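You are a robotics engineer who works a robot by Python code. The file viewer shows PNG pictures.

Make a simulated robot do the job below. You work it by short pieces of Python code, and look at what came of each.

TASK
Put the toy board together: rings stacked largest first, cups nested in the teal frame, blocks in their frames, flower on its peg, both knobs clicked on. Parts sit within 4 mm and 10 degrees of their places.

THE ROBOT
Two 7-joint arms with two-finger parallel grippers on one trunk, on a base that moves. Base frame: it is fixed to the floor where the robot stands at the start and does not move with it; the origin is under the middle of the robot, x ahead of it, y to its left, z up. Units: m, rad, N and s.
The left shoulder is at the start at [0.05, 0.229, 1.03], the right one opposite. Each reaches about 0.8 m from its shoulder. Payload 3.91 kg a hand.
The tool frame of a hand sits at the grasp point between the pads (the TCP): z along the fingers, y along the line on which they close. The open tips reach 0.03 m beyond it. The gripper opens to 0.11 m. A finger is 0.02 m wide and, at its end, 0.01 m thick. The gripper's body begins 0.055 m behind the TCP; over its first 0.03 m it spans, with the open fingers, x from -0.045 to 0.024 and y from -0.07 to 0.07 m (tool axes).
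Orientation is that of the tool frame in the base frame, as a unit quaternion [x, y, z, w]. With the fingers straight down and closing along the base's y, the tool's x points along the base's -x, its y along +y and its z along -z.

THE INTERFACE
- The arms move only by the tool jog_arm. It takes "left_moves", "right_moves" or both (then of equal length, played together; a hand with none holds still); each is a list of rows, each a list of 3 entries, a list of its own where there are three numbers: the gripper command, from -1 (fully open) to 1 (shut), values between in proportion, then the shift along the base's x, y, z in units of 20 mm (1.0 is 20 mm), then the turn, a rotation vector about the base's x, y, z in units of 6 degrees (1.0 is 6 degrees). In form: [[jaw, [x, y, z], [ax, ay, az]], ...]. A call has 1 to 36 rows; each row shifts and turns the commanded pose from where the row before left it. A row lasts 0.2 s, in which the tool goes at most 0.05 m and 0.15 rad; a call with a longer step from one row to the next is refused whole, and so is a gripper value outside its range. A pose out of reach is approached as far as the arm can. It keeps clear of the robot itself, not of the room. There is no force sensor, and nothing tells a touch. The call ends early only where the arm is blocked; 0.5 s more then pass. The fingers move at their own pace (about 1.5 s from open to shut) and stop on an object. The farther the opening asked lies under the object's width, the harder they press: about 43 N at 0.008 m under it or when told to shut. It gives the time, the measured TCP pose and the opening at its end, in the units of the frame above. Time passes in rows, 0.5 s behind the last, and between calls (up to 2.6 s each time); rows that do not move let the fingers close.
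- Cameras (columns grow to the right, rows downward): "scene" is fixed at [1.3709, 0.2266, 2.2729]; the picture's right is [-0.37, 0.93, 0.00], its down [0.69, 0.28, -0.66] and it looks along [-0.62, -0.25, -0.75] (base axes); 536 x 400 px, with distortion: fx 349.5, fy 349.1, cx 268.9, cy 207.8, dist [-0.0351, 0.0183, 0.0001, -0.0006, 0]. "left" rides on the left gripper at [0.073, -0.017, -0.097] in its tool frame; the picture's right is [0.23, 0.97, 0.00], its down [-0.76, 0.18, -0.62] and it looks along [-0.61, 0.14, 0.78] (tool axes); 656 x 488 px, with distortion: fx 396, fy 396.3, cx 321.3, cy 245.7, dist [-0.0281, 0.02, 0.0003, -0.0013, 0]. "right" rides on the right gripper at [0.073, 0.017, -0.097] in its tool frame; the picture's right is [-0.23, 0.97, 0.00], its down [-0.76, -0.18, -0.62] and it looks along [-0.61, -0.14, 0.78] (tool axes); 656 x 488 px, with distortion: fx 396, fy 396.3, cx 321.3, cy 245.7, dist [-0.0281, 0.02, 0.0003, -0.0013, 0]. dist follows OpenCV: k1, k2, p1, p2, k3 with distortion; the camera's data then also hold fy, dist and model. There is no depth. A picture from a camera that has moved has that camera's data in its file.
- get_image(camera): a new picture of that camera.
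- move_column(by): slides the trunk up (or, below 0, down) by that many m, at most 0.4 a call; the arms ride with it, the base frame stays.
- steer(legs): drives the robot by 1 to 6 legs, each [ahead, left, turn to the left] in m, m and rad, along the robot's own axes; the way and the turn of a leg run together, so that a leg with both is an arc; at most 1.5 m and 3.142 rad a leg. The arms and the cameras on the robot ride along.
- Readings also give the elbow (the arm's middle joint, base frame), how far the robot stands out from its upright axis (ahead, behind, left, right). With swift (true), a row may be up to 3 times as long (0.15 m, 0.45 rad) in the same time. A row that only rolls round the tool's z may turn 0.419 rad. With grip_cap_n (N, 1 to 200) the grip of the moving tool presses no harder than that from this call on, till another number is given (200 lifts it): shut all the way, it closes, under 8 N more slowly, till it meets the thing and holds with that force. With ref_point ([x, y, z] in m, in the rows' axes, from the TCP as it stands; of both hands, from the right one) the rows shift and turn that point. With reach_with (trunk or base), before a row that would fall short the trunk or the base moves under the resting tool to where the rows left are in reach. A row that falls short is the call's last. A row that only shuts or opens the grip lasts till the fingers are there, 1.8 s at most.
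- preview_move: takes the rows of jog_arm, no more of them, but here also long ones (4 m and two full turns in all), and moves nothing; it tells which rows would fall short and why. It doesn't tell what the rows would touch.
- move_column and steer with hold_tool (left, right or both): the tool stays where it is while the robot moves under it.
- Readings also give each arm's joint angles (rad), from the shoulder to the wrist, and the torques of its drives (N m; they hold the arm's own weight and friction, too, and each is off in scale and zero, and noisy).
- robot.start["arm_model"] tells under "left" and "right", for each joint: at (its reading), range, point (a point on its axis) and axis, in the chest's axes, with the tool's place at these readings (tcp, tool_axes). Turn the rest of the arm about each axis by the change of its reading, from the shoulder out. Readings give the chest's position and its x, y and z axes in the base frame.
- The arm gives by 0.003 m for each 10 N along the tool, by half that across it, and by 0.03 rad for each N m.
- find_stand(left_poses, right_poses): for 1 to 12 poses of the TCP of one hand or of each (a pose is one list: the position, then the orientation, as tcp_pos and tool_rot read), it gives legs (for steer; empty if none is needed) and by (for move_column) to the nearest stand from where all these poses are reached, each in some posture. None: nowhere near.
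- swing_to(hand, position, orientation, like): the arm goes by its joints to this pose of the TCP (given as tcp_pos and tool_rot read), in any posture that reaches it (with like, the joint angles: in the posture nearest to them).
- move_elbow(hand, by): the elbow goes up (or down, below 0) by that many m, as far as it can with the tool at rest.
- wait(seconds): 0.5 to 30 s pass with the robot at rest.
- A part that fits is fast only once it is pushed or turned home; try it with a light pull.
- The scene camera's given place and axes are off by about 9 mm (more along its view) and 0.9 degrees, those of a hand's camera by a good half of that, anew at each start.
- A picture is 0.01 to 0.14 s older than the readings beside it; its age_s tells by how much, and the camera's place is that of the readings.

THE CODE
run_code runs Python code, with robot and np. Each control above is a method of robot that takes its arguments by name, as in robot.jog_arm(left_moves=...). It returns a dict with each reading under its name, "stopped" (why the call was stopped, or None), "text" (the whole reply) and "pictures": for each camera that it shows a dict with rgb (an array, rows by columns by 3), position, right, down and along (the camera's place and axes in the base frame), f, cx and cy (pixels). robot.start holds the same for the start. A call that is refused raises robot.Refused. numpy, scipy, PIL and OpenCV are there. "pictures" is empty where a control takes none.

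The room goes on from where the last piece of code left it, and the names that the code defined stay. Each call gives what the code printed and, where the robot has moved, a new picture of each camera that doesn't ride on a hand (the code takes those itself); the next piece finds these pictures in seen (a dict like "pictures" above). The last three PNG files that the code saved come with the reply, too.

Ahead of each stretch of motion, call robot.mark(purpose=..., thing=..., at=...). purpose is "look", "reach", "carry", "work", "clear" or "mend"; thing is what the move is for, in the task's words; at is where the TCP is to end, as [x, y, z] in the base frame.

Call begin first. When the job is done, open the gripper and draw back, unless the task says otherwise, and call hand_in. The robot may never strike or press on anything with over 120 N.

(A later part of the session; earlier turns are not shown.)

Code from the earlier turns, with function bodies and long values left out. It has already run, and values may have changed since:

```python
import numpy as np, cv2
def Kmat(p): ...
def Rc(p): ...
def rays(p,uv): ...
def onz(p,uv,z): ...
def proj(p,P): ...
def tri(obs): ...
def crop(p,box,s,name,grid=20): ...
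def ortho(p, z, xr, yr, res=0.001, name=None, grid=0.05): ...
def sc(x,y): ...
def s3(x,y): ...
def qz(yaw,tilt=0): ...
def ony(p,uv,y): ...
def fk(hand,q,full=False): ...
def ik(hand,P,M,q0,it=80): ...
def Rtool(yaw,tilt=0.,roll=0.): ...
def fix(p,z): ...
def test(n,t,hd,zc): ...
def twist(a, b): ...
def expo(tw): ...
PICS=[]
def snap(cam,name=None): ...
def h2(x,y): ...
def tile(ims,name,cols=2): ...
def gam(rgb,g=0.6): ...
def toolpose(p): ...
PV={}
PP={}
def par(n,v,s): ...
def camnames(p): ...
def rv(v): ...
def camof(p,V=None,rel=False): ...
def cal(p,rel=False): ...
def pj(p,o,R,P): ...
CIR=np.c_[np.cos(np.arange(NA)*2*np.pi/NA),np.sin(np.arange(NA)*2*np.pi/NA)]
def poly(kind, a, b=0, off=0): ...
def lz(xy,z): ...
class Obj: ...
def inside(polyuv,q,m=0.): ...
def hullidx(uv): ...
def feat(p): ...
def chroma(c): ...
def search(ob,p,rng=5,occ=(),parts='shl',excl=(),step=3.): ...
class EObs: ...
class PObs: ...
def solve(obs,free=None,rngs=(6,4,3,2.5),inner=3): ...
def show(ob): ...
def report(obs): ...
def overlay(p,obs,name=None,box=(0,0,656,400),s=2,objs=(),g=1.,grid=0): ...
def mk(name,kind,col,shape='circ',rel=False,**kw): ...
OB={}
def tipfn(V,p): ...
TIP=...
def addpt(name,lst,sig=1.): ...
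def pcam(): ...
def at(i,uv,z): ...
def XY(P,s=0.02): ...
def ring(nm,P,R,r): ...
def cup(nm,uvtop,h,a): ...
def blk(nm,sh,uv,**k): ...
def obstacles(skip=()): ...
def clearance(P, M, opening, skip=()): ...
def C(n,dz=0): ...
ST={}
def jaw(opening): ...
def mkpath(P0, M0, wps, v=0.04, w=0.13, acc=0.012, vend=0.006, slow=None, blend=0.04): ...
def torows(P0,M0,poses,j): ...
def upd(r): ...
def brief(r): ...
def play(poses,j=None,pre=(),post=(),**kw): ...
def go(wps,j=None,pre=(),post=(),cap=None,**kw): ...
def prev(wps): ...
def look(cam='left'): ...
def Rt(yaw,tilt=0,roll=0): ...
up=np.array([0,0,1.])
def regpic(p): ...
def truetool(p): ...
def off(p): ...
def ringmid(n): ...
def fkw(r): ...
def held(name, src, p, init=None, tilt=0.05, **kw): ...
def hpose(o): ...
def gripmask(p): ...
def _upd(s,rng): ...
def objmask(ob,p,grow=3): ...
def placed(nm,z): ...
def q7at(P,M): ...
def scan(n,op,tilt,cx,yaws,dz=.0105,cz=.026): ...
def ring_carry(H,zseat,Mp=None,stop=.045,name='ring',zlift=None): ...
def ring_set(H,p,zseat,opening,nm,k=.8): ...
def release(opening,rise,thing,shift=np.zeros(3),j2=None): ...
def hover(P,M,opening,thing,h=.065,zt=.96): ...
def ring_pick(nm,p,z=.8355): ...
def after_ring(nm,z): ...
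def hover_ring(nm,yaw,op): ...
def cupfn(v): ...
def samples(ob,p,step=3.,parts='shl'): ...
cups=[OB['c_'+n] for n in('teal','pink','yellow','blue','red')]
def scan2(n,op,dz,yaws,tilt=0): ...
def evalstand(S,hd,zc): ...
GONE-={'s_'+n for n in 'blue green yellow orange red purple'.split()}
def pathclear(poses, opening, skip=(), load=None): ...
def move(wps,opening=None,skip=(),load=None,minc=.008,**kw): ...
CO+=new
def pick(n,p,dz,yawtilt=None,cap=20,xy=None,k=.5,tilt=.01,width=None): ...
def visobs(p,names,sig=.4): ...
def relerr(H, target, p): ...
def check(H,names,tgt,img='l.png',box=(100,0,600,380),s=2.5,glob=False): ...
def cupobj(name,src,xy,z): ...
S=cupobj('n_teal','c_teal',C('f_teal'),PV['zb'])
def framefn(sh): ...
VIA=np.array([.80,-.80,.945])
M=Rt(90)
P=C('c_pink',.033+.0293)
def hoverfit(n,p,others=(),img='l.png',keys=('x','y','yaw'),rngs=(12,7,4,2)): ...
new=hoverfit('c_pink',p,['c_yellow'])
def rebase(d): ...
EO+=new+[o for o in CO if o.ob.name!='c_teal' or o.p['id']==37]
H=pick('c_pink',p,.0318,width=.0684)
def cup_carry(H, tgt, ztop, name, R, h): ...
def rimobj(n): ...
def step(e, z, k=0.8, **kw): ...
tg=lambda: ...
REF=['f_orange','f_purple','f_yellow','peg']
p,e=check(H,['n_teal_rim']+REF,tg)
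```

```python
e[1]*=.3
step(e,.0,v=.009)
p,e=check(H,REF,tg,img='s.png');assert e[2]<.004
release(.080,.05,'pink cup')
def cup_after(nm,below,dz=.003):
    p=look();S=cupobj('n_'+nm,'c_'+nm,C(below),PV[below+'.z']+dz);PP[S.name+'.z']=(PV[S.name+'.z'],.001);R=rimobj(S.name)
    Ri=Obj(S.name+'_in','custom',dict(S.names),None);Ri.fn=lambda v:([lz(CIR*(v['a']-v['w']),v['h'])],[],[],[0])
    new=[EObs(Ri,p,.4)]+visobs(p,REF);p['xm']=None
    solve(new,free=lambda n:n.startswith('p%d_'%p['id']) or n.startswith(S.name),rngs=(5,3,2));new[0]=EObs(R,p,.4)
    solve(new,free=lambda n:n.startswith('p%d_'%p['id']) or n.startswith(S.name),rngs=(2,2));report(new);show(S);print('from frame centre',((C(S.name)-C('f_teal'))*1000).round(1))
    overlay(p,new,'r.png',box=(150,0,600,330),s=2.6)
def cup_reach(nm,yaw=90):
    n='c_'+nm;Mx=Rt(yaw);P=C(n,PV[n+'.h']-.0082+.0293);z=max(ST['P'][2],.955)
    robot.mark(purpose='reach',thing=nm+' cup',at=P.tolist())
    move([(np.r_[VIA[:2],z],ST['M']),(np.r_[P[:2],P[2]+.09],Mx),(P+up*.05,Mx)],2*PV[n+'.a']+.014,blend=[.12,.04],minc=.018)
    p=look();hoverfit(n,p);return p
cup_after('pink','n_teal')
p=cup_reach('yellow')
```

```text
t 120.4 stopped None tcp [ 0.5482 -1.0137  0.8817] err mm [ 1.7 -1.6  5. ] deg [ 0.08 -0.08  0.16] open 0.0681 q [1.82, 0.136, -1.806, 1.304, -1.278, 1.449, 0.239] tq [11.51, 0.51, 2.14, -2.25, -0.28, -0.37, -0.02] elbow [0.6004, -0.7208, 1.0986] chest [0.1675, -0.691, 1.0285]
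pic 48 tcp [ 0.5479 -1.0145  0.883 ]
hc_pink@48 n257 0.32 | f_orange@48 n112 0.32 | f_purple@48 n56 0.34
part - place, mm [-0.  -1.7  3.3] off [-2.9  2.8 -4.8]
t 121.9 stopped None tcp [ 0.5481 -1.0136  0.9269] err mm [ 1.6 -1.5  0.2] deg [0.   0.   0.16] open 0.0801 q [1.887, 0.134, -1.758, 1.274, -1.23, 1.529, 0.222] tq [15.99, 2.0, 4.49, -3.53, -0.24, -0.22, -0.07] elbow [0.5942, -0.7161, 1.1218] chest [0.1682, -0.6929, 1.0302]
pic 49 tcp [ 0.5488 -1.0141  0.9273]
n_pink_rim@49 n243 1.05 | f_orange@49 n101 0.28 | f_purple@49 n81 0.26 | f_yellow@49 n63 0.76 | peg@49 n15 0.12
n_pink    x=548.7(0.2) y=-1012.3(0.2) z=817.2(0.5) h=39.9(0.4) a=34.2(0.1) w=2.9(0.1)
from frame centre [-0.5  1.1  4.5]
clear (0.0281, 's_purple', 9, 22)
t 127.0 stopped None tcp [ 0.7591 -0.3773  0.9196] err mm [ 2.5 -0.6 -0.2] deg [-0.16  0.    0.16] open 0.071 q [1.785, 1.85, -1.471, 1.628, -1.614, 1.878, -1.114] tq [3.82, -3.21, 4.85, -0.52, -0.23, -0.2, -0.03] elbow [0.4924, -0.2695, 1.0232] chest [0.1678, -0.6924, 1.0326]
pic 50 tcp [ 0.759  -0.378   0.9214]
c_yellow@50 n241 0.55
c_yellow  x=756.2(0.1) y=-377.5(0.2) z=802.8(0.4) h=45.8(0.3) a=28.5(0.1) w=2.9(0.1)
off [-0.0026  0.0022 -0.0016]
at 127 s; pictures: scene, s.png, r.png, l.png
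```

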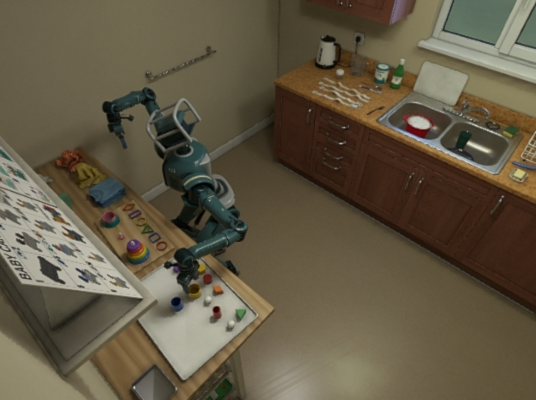

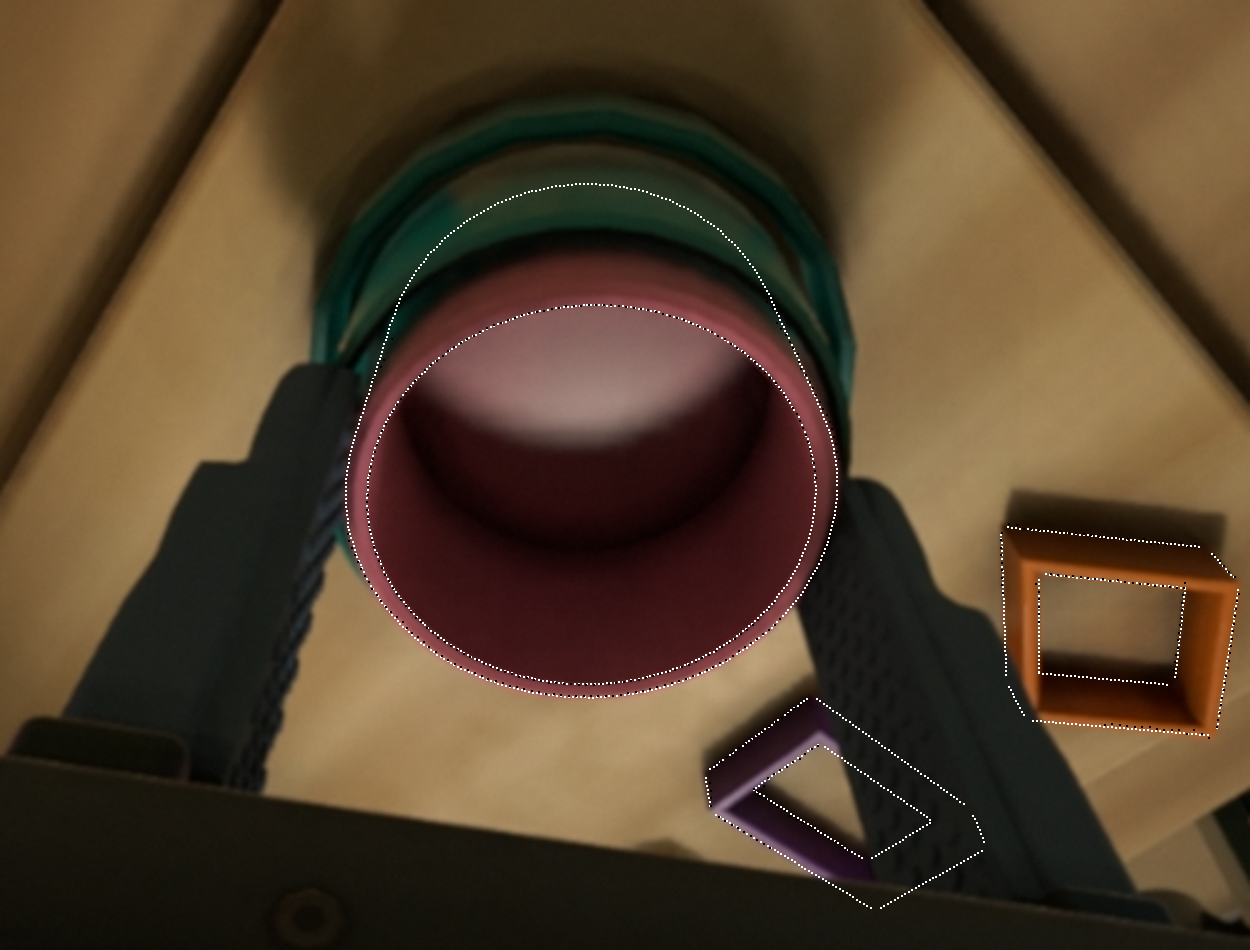

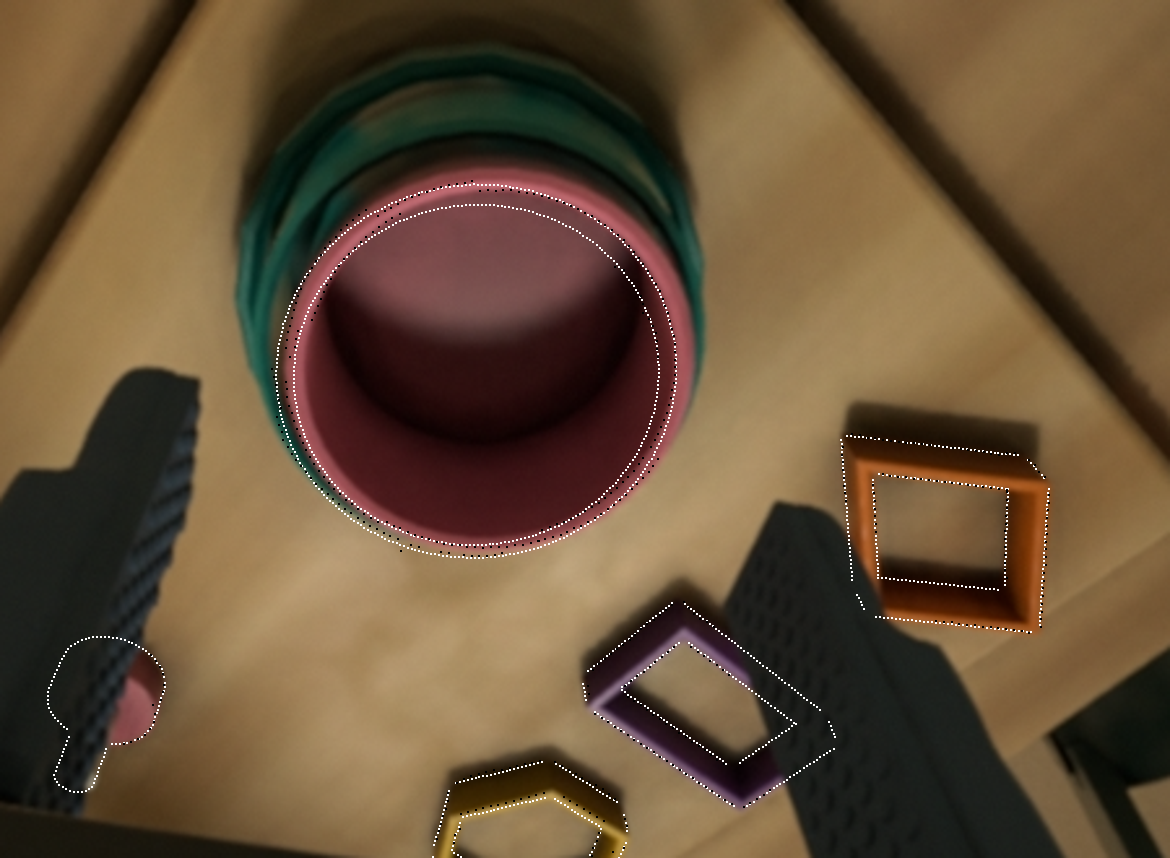

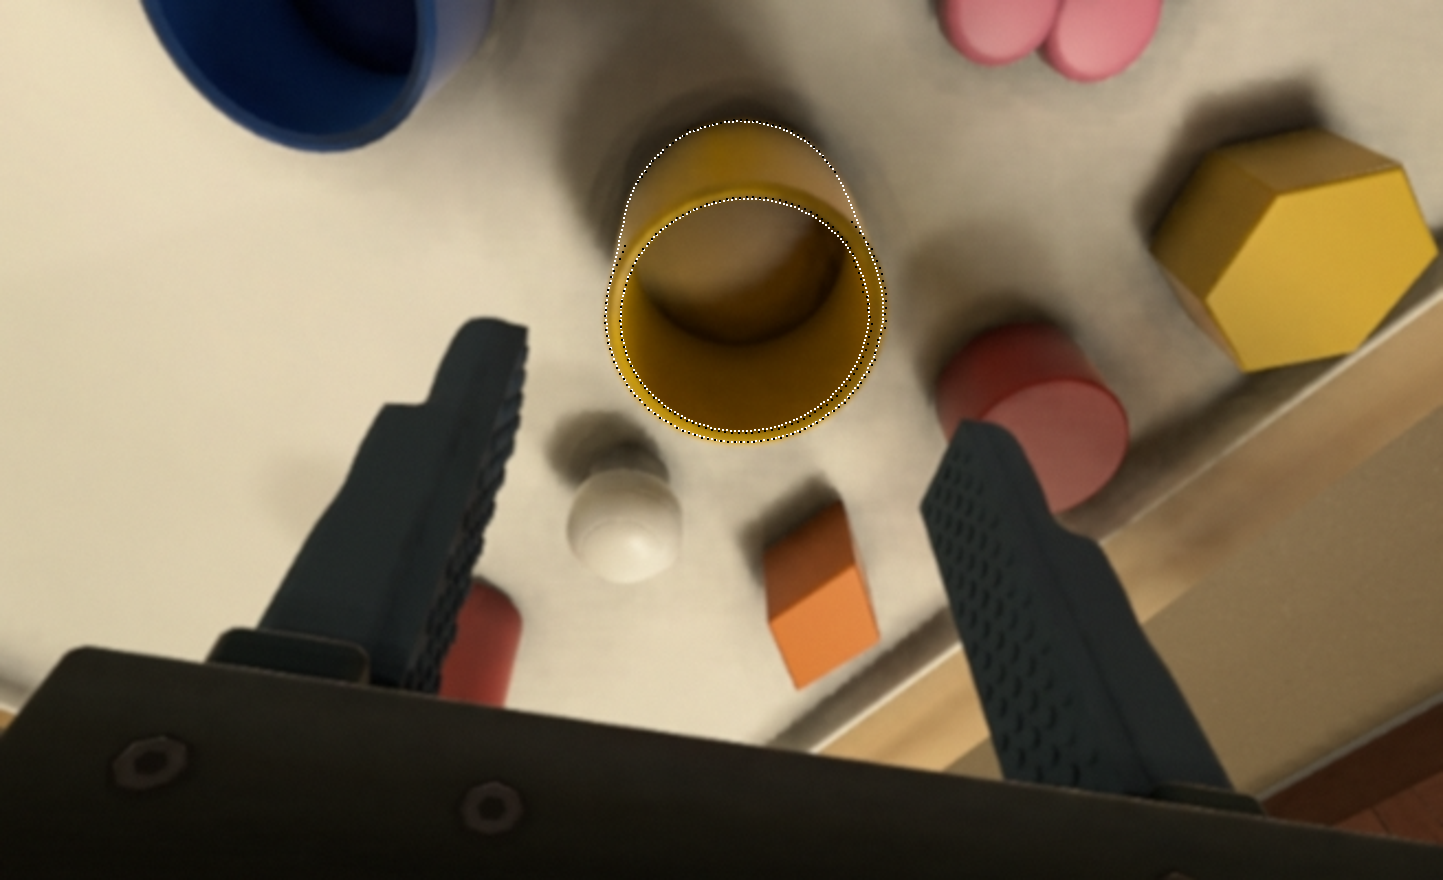

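```python
q=PICS[49];par('n_pink.z',.8195,.002);par('n_pink.x',.5478,.004);par('n_pink.y',-1.0150,.004)
for n in camnames(q)[6:12]: PV[n]=0
new=[EObs(OB['n_pink_rim'],q,.4)]+visobs(q,REF)
solve(new,free=lambda n:n.startswith('p49_') or n.startswith('n_pink'),rngs=(3,2,2));report(new);show(OB['n_pink']);print(((C('n_pink')-C('f_teal'))*1000).round(1))
overlay(q,new,'r.png',box=(220,0,450,230),s=5,objs=[OB['n_teal_rim'],OB['f_teal']])
```

```text
n_pink_rim@49 n304 0.38 | f_orange@49 n101 0.27 | f_purple@49 n81 0.27 | f_yellow@49 n63 0.75 | peg@49 n15 0.09
n_pink    x=547.3(0.2) y=-1015.5(0.2) z=819.1(0.4) h=39.9(0.4) a=34.2(0.1) w=2.9(0.1)
[-1.9 -2.2  6.3]
at 127 s; pictures: r.png
```

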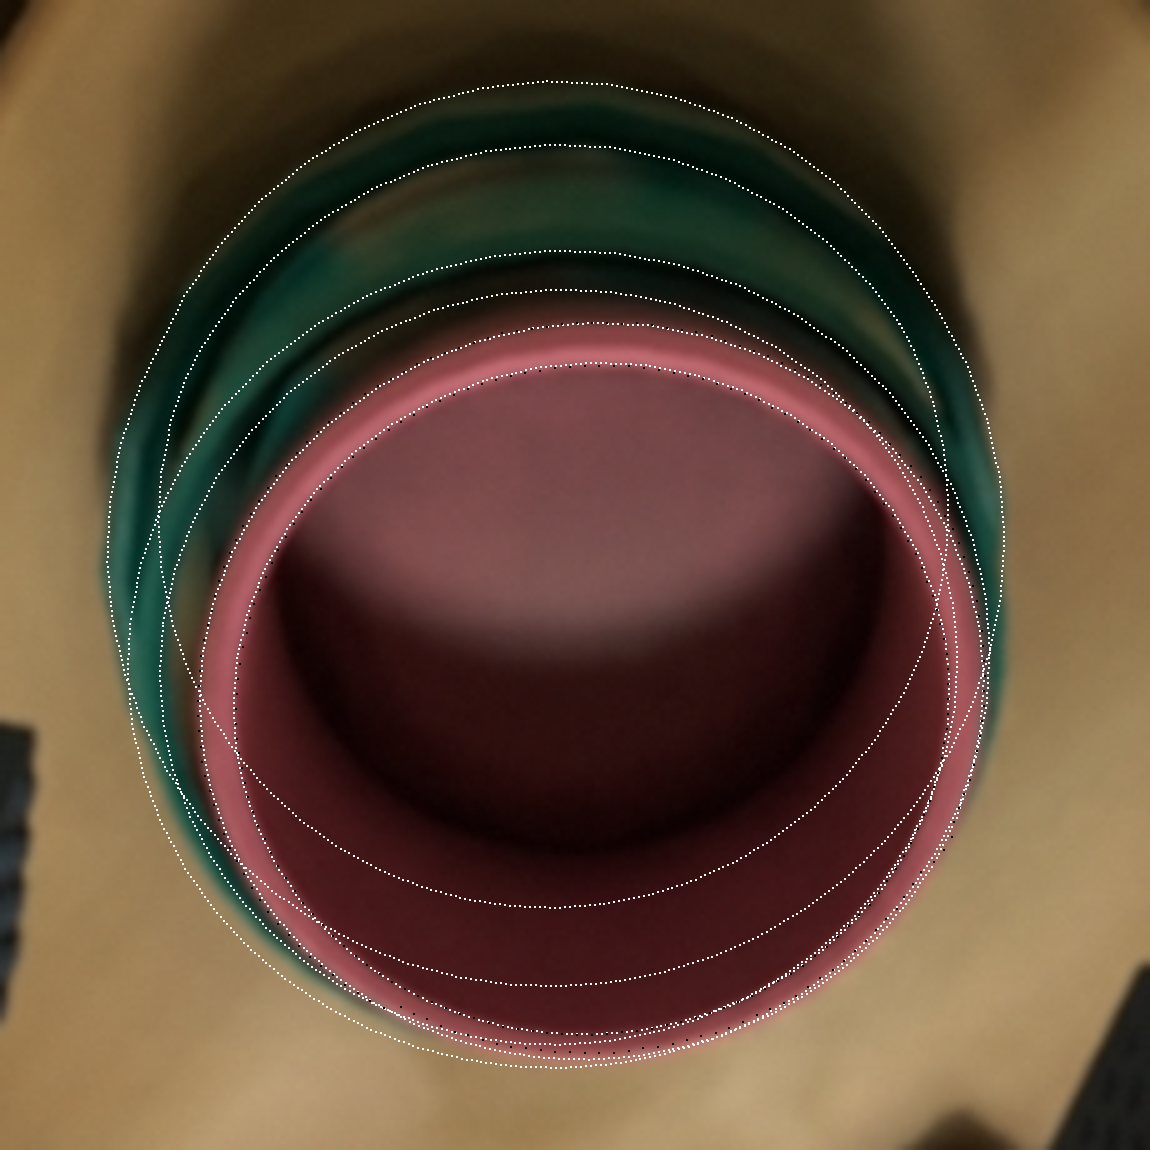

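```python
# the teal cup in the same picture
EO[:]=[o for o in EO if not o.ob.name.startswith('n_teal')]
par('n_teal.x',.5488,.003);par('n_teal.y',-1.0142,.003)
q['xm']=objmask(Obj('t','custom',OB['n_pink'].names,None) if False else OB['n_pink_rim'],q)
def discmask(n,p,grow=3):
    o,R=camof(p);L=OB[n].geo()[0];m=np.zeros((488,656),np.uint8);cv2.fillPoly(m,[np.round(pj(p,o,R,L[1])).astype(np.int32)],1)
    return cv2.dilate(m,np.ones((2*grow+1,2*grow+1),np.uint8))>0
q['xm']=discmask('n_pink',q)
t=[EObs(OB['n_teal_rim'],q,.5)];solve(t,free=lambda n:n in('n_teal.x','n_teal.y'),rngs=(3,2,2));report(t);print(((C('n_teal')-C('f_teal'))*1000).round(1))
overlay(q,t,'s.png',box=(220,0,450,230),s=4)
p=PICS[50]
H=pick('c_yellow',p,.0458-.009,width=.057)
FLOOR=.0055
cup_carry(H,C('n_pink',FLOOR)+[.0008,.001,0],C('n_pink',.04)[2],'yellow cup',.0285,.046)
NEST=['n_teal','n_pink']
def check_cup(H,tgt,img='l.png'):
    p=look();ho=[EObs(H,p,.5)];solve(ho,free=lambda m:m.startswith(H.name),rngs=(3,2),inner=2)
    p['xm']=objmask(H,p)|discmask('n_teal',p);new=visobs(p,REF)+[EObs(OB['f_teal'],p,.4,parts='s')]
    solve(new,free=lambda n:n.startswith('p%d_'%p['id']),rngs=(7,4,2))
    report(ho+new);e=relerr(H,tgt,p);print('part - place, mm',(e*1000).round(1),'off',(off(p)*1000).round(1))
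    overlay(p,new+ho,img,box=(190,0,600,290),s=3.4,objs=[OB[NEST[-1]+'_rim']]);return p,e
cen=lambda:np.r_[C('f_teal')[:2],PV[NEST[-1]+'.z']+FLOOR]
p,e=check_cup(H,cen())
```

```text
n_teal_rim@49 n177 0.33
[-0.8 -0.6  0.8]
clear (0.0165, 'b_red', 4, 5)
t 129.5 stopped None tcp [ 0.7561 -0.3782  0.8693] err mm [ 1.1 -1.8  1.2] deg [0.   0.   0.16] open 0.0571 q [1.721, 1.897, -1.59, 1.67, -1.606, 1.698, -1.11] tq [3.26, -1.43, 5.03, -0.65, -0.26, -0.26, -0.04] elbow [0.4822, -0.2635, 1.0201] chest [0.1678, -0.6923, 1.0326]
pic 51 tcp [ 0.7562 -0.3776  0.8681]
hc_yellow x=0.7(0.3) y=0.2(0.3) z=-64.0(0.3) h=45.8(0.3) a=28.5(0.1) w=2.9(0.1) rx=0.1(0.4) ry=-0.1(0.3) yaw=-90.3(0.0)
hc_yellow@51 n242 0.43
clear (0.0122, 'n_pink', 24, 25)
t 134.9 stopped None tcp [ 0.5497 -1.0161  0.9366] err mm [ 1.4 -0.9  1.5] deg [-0.16  0.    0.16] open 0.0571 q [1.742, 0.134, -1.51, 1.248, -1.436, 1.702, 0.246] tq [15.64, 1.39, 4.43, -1.91, -0.36, -0.31, -0.12] elbow [0.6024, -0.7218, 1.0832] chest [0.1682, -0.6915, 1.0306]
pic 52 tcp [ 0.5505 -1.0165  0.9371]
hc_yellow@52 n266 0.39 | f_orange@52 n123 0.51 | f_purple@52 n16 1.11 | f_yellow@52 n79 0.64 | f_teal@52 n90 0.83
part - place, mm [ 2.4 -4.1 51.3] off [-3.5  3.1 -5.1]
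at 135 s; pictures: scene, s.png, r.png, l.png
```

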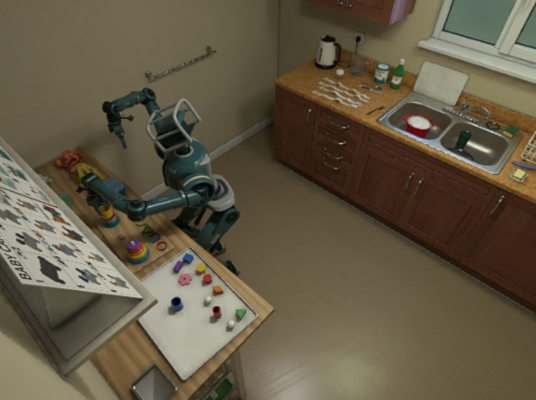

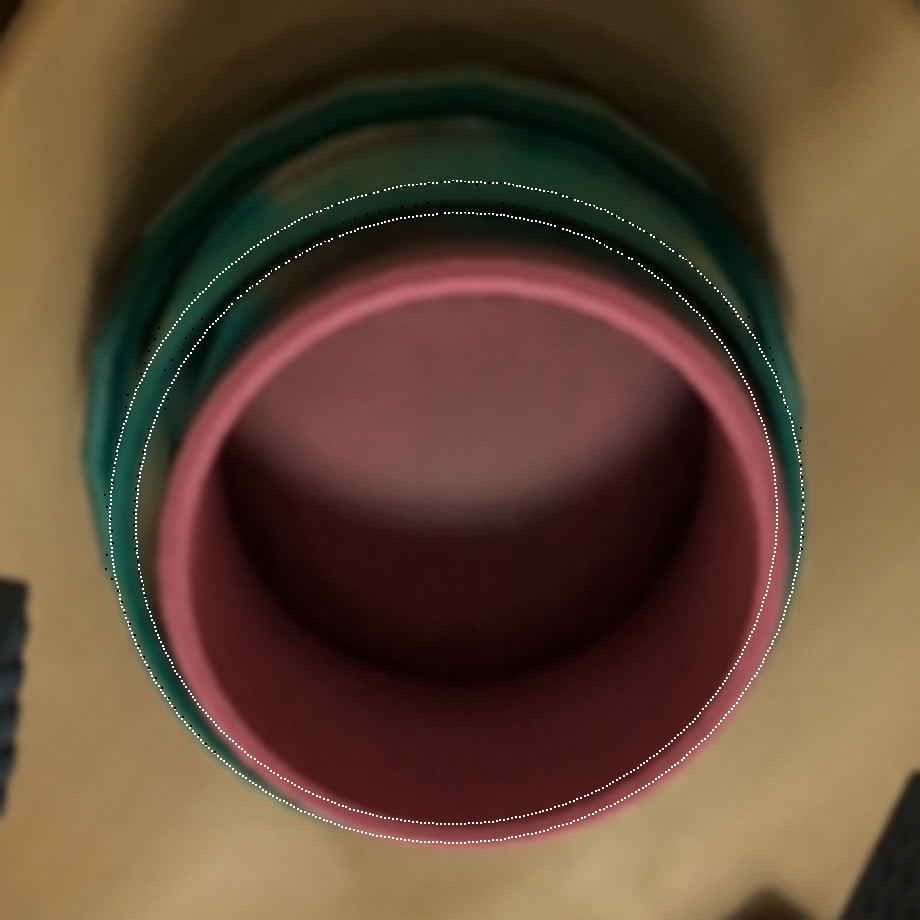

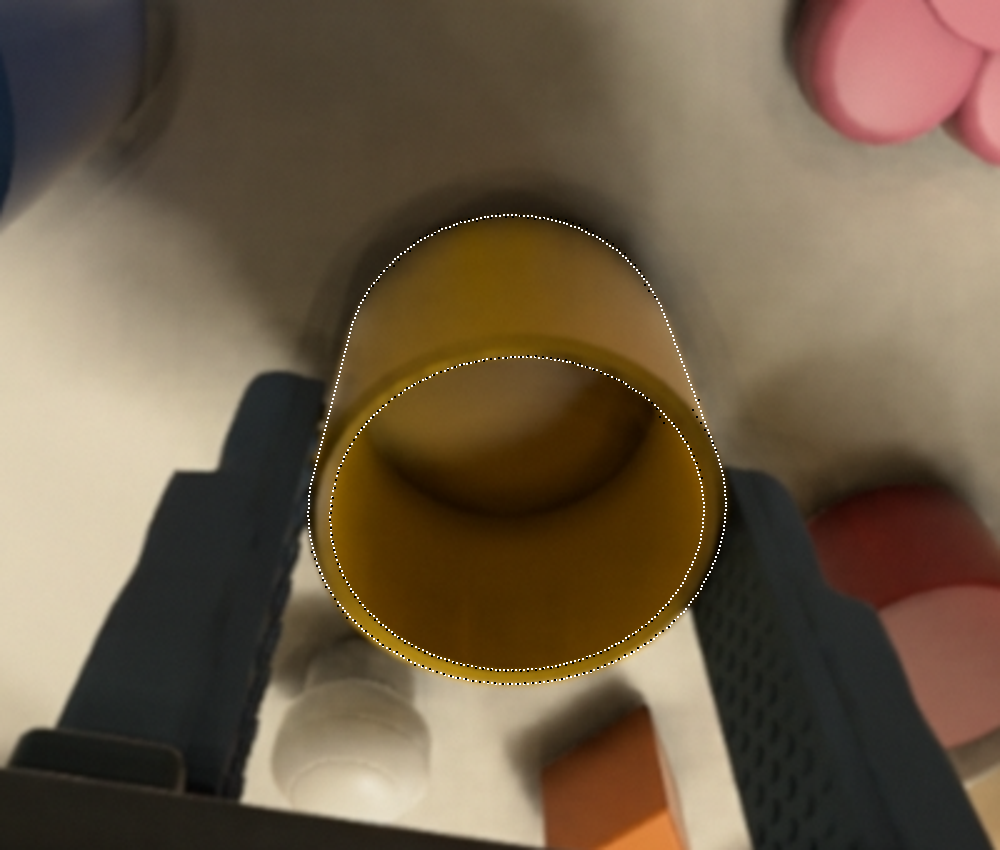

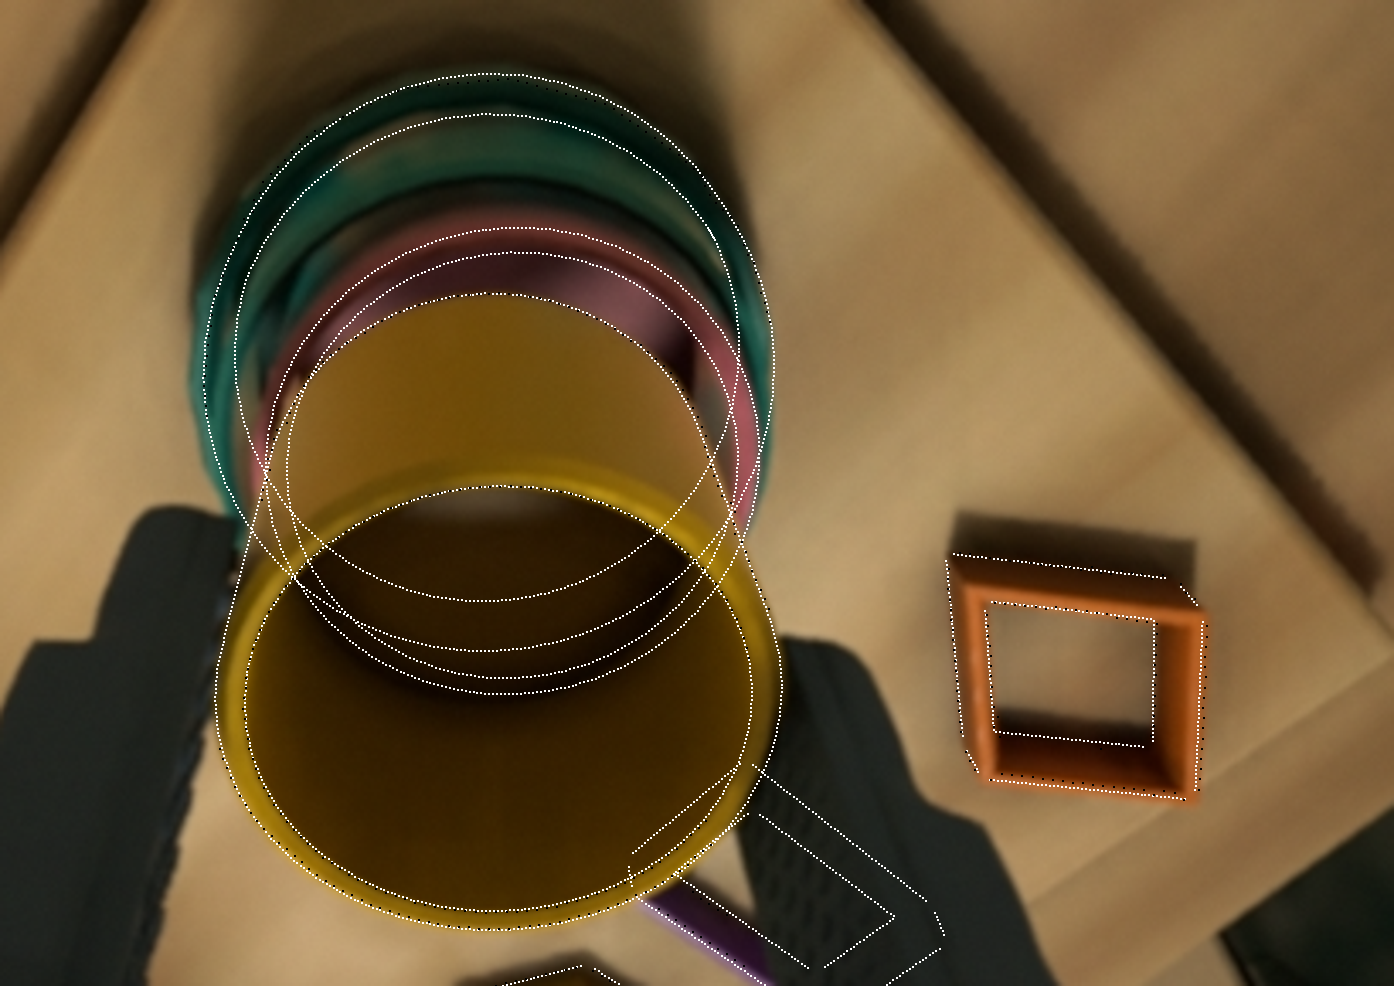

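```python
def seedpose(p):
    # start from the mean of the two pose readings
    d=(p['meas'][0]+[.0003,-.0,0]-p['tp'][0])/2
    for i,n in enumerate(camnames(p)[6:12]): par(n,d[i] if i<3 else 0,.0006 if i<3 else .0012)
seedpose(p);p['xm']=objmask(H,p)
print(relerr(H,cen(),p)*1000)
overlay(p,[],'r.png',box=(190,0,600,290),s=3.4,objs=[OB[n] for n in('n_pink_rim','f_teal','f_orange')])
def inrim(n):
    Ri=Obj(n+'_in','custom',dict(OB[n].names),None);Ri.fn=lambda v:([lz(CIR*(v['a']-v['w']),v['h'])],[],[],[0]);return Ri
new=[EObs(inrim('n_pink'),p,.3)]+visobs(p,['f_orange','f_yellow'],.6)
solve(new,free=lambda n:n.startswith('p%d_'%p['id']),rngs=(3,2,2));report(new);print(relerr(H,cen(),p)*1000,np.array([PV[n] for n in camnames(p)[6:12]])*1000)
overlay(p,new,'l.png',box=(190,0,600,290),s=3.4,objs=[OB[n] for n in('f_teal',)])
```

```text
[ 1.896  -3.4403 48.0314]
n_pink_in@52 n59 0.38 | f_orange@52 n123 0.41 | f_yellow@52 n81 0.55
[ 0.9379 -2.7947 48.6904] [-1.1704  0.8268  0.3871  0.4621  0.2332 -0.0599]
at 135 s; pictures: r.png, l.png
```

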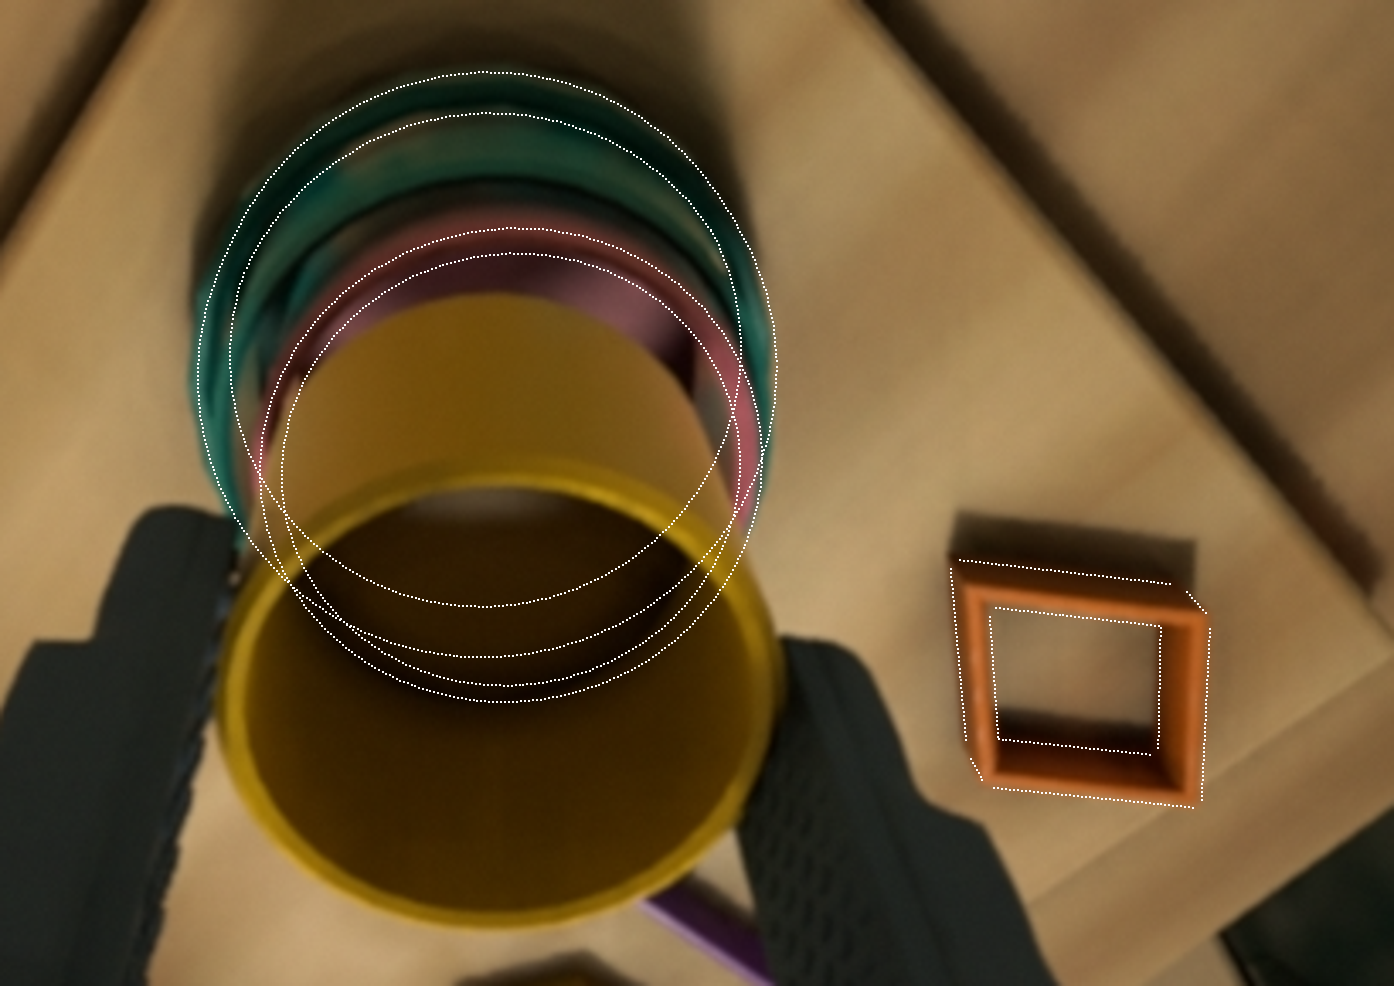

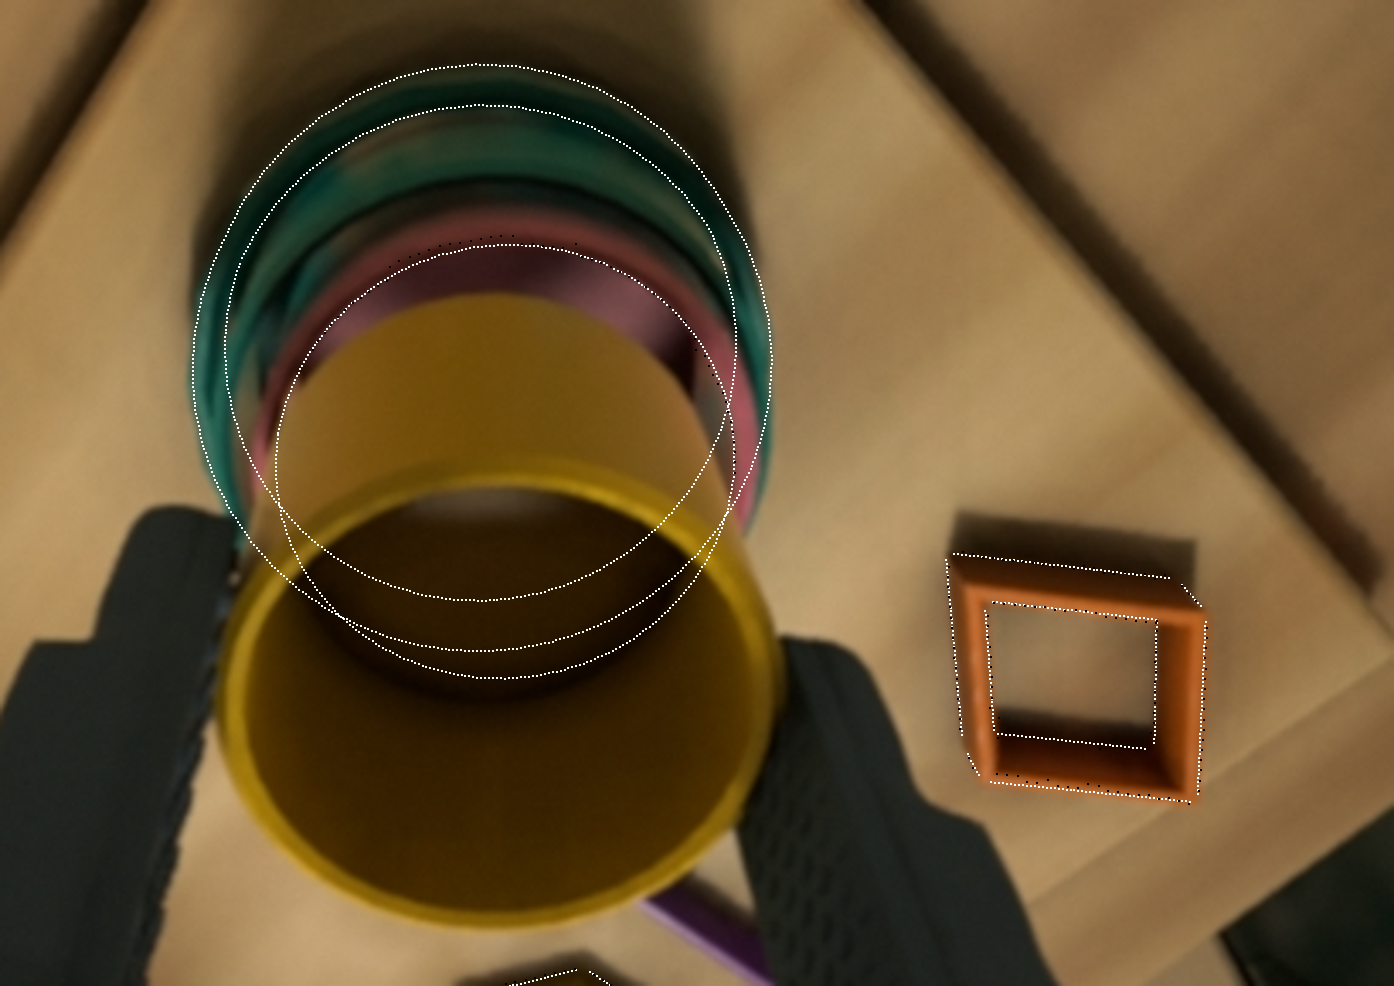

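```python
def check_cup(H,tgt,img='l.png',rim=True):
    p=look();seedpose(p);ho=[EObs(H,p,.5)];solve(ho,free=lambda m:m.startswith(H.name),rngs=(2,2),inner=2)
    p['xm']=objmask(H,p);new=visobs(p,['f_orange','f_yellow','f_purple'],.6)+([EObs(inrim(NEST[-1]),p,.3)] if rim else [])
    solve(new,free=lambda n:n.startswith('p%d_'%p['id']),rngs=(3,2,2))
    report(ho+new);e=relerr(H,tgt,p);print('part - place, mm',(e*1000).round(1),'off',(off(p)*1000).round(1),'dpose',(np.array([PV[n] for n in camnames(p)[6:9]])*1000).round(1))
    overlay(p,new+ho,img,box=(190,0,600,290),s=3.4,objs=[OB['f_teal']]);return p,e
e=relerr(H,cen(),p)-[-.0011,-.0012,0]
step(e,.030,k=.9)
p,e=check_cup(H,cen(),rim=False)
```

```text
t 135.9 stopped None tcp [ 0.5487 -1.0148  0.9179] err mm [ 2.2 -1.   1.5] deg [0.   0.   0.16] open 0.0571 q [1.71, 0.145, -1.527, 1.276, -1.457, 1.67, 0.258] tq [16.19, 0.73, 4.85, -2.13, -0.31, -0.26, -0.11] elbow [0.6021, -0.7211, 1.0769] chest [0.1682, -0.6915, 1.0305]
pic 53 tcp [ 0.5488 -1.0139  0.9163]
hc_yellow@53 n259 0.42 | f_orange@53 n124 0.39 | f_yellow@53 n51 0.76 | f_purple@53 n29 0.23
part - place, mm [ 0.2 -1.3 28.5] off [-3.2  1.8 -0.9] dpose [-0.2 -0.5  0.9]
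at 136 s; pictures: scene, l.png
```

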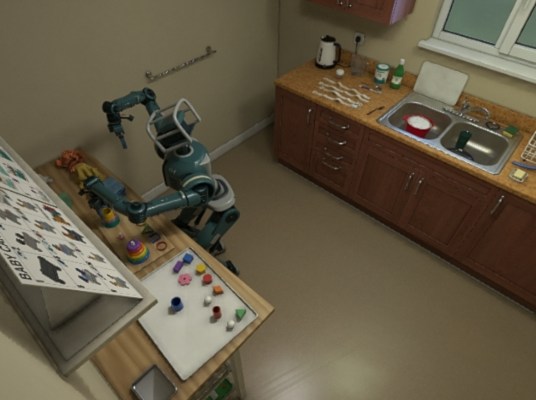

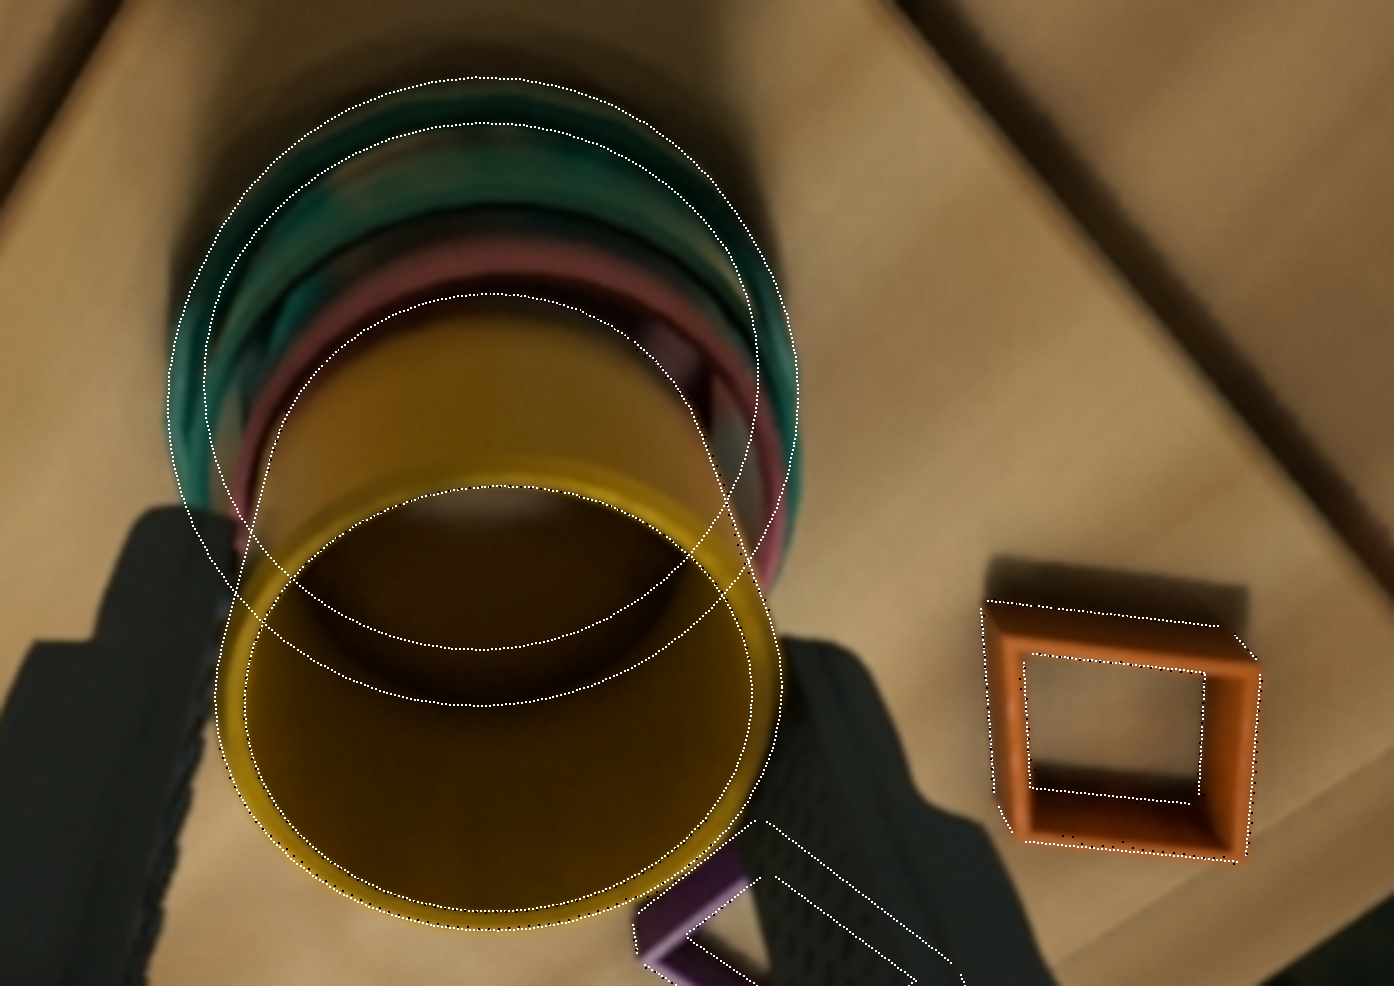

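```python
Mp=ST['M'];Pn=ST['P']-np.r_[e[:2]-[.0008,.0012],e[2]-.0008]
go([(np.r_[ST['P'][:2],Pn[2]+.012],Mp),(Pn+up*.003,Mp),(Pn,Mp)],v=.009,vend=.003,blend=.002,slow=(.01,.004))
p,e=check_cup(H,cen(),img='s.png',rim=False);assert e[2]<.005
def cup_after(nm,T):
    p=look();seedpose(p);S=cupobj('n_'+nm,'c_'+nm,T,T[2]);PP[S.name+'.z']=(T[2],.001);R=rimobj(S.name)
    new=visobs(p,REF,.6)
    if new: solve(new,free=lambda n:n.startswith('p%d_'%p['id']),rngs=(3,2))
    t=[EObs(S,p,.4,parts='l')];solve(t,free=lambda n:n.startswith(S.name),rngs=(3,2));t=[EObs(R,p,.4)];solve(t,free=lambda n:n.startswith(S.name),rngs=(2,2))
    report(new+t);show(S);print('from frame centre',((C(S.name)-C('f_teal'))*1000).round(1));NEST.append(S.name)
    overlay(p,new+t,'r.png',box=(200,0,560,260),s=3.6,objs=[OB[n+'_rim'] for n in NEST[:-1]]);return p
T=cen()+np.r_[e[:2],0]
release(.069,.045,'yellow cup')
p=cup_after('yellow',T)
```

```text
t 137.2 stopped None tcp [ 0.5482 -1.0116  0.8917] err mm [ 1.1 -0.3  3. ] deg [-0.16  0.    0.16] open 0.0571 q [1.691, 0.164, -1.574, 1.316, -1.461, 1.611, 0.272] tq [13.82, 1.43, 3.34, -1.35, -0.23, -0.04, -0.06] elbow [0.6091, -0.7179, 1.0644] chest [0.1676, -0.6922, 1.0292]
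pic 54 tcp [ 0.548  -1.0111  0.8913]
hc_yellow@54 n209 0.35 | f_orange@54 n131 0.28 | f_purple@54 n39 0.03
part - place, mm [-0.3  1.4  2.9] off [-2.   1.1 -3. ] dpose [ 0.  -0.1  0.4]
t 138.6 stopped None tcp [ 0.5483 -1.0124  0.9344] err mm [ 1.2 -1.1  0.7] deg [ 0.16 -0.16  0.  ] open 0.0692 q [1.758, 0.147, -1.534, 1.271, -1.412, 1.689, 0.255] tq [16.63, 1.65, 4.63, -1.81, -0.19, -0.16, -0.11] elbow [0.6031, -0.719, 1.087] chest [0.1679, -0.6923, 1.029]
pic 55 tcp [ 0.5472 -1.0112  0.9344]
f_orange@55 n124 0.29 | f_purple@55 n62 0.30 | f_yellow@55 n80 0.61 | n_yellow_rim@55 n254 0.39
n_yellow  x=549.7(0.1) y=-1012.9(0.2) z=824.6(0.4) h=45.8(0.3) a=28.5(0.1) w=2.9(0.1)
from frame centre [ 0.4  0.5 11.9]
at 139 s; pictures: scene, s.png, r.png
```

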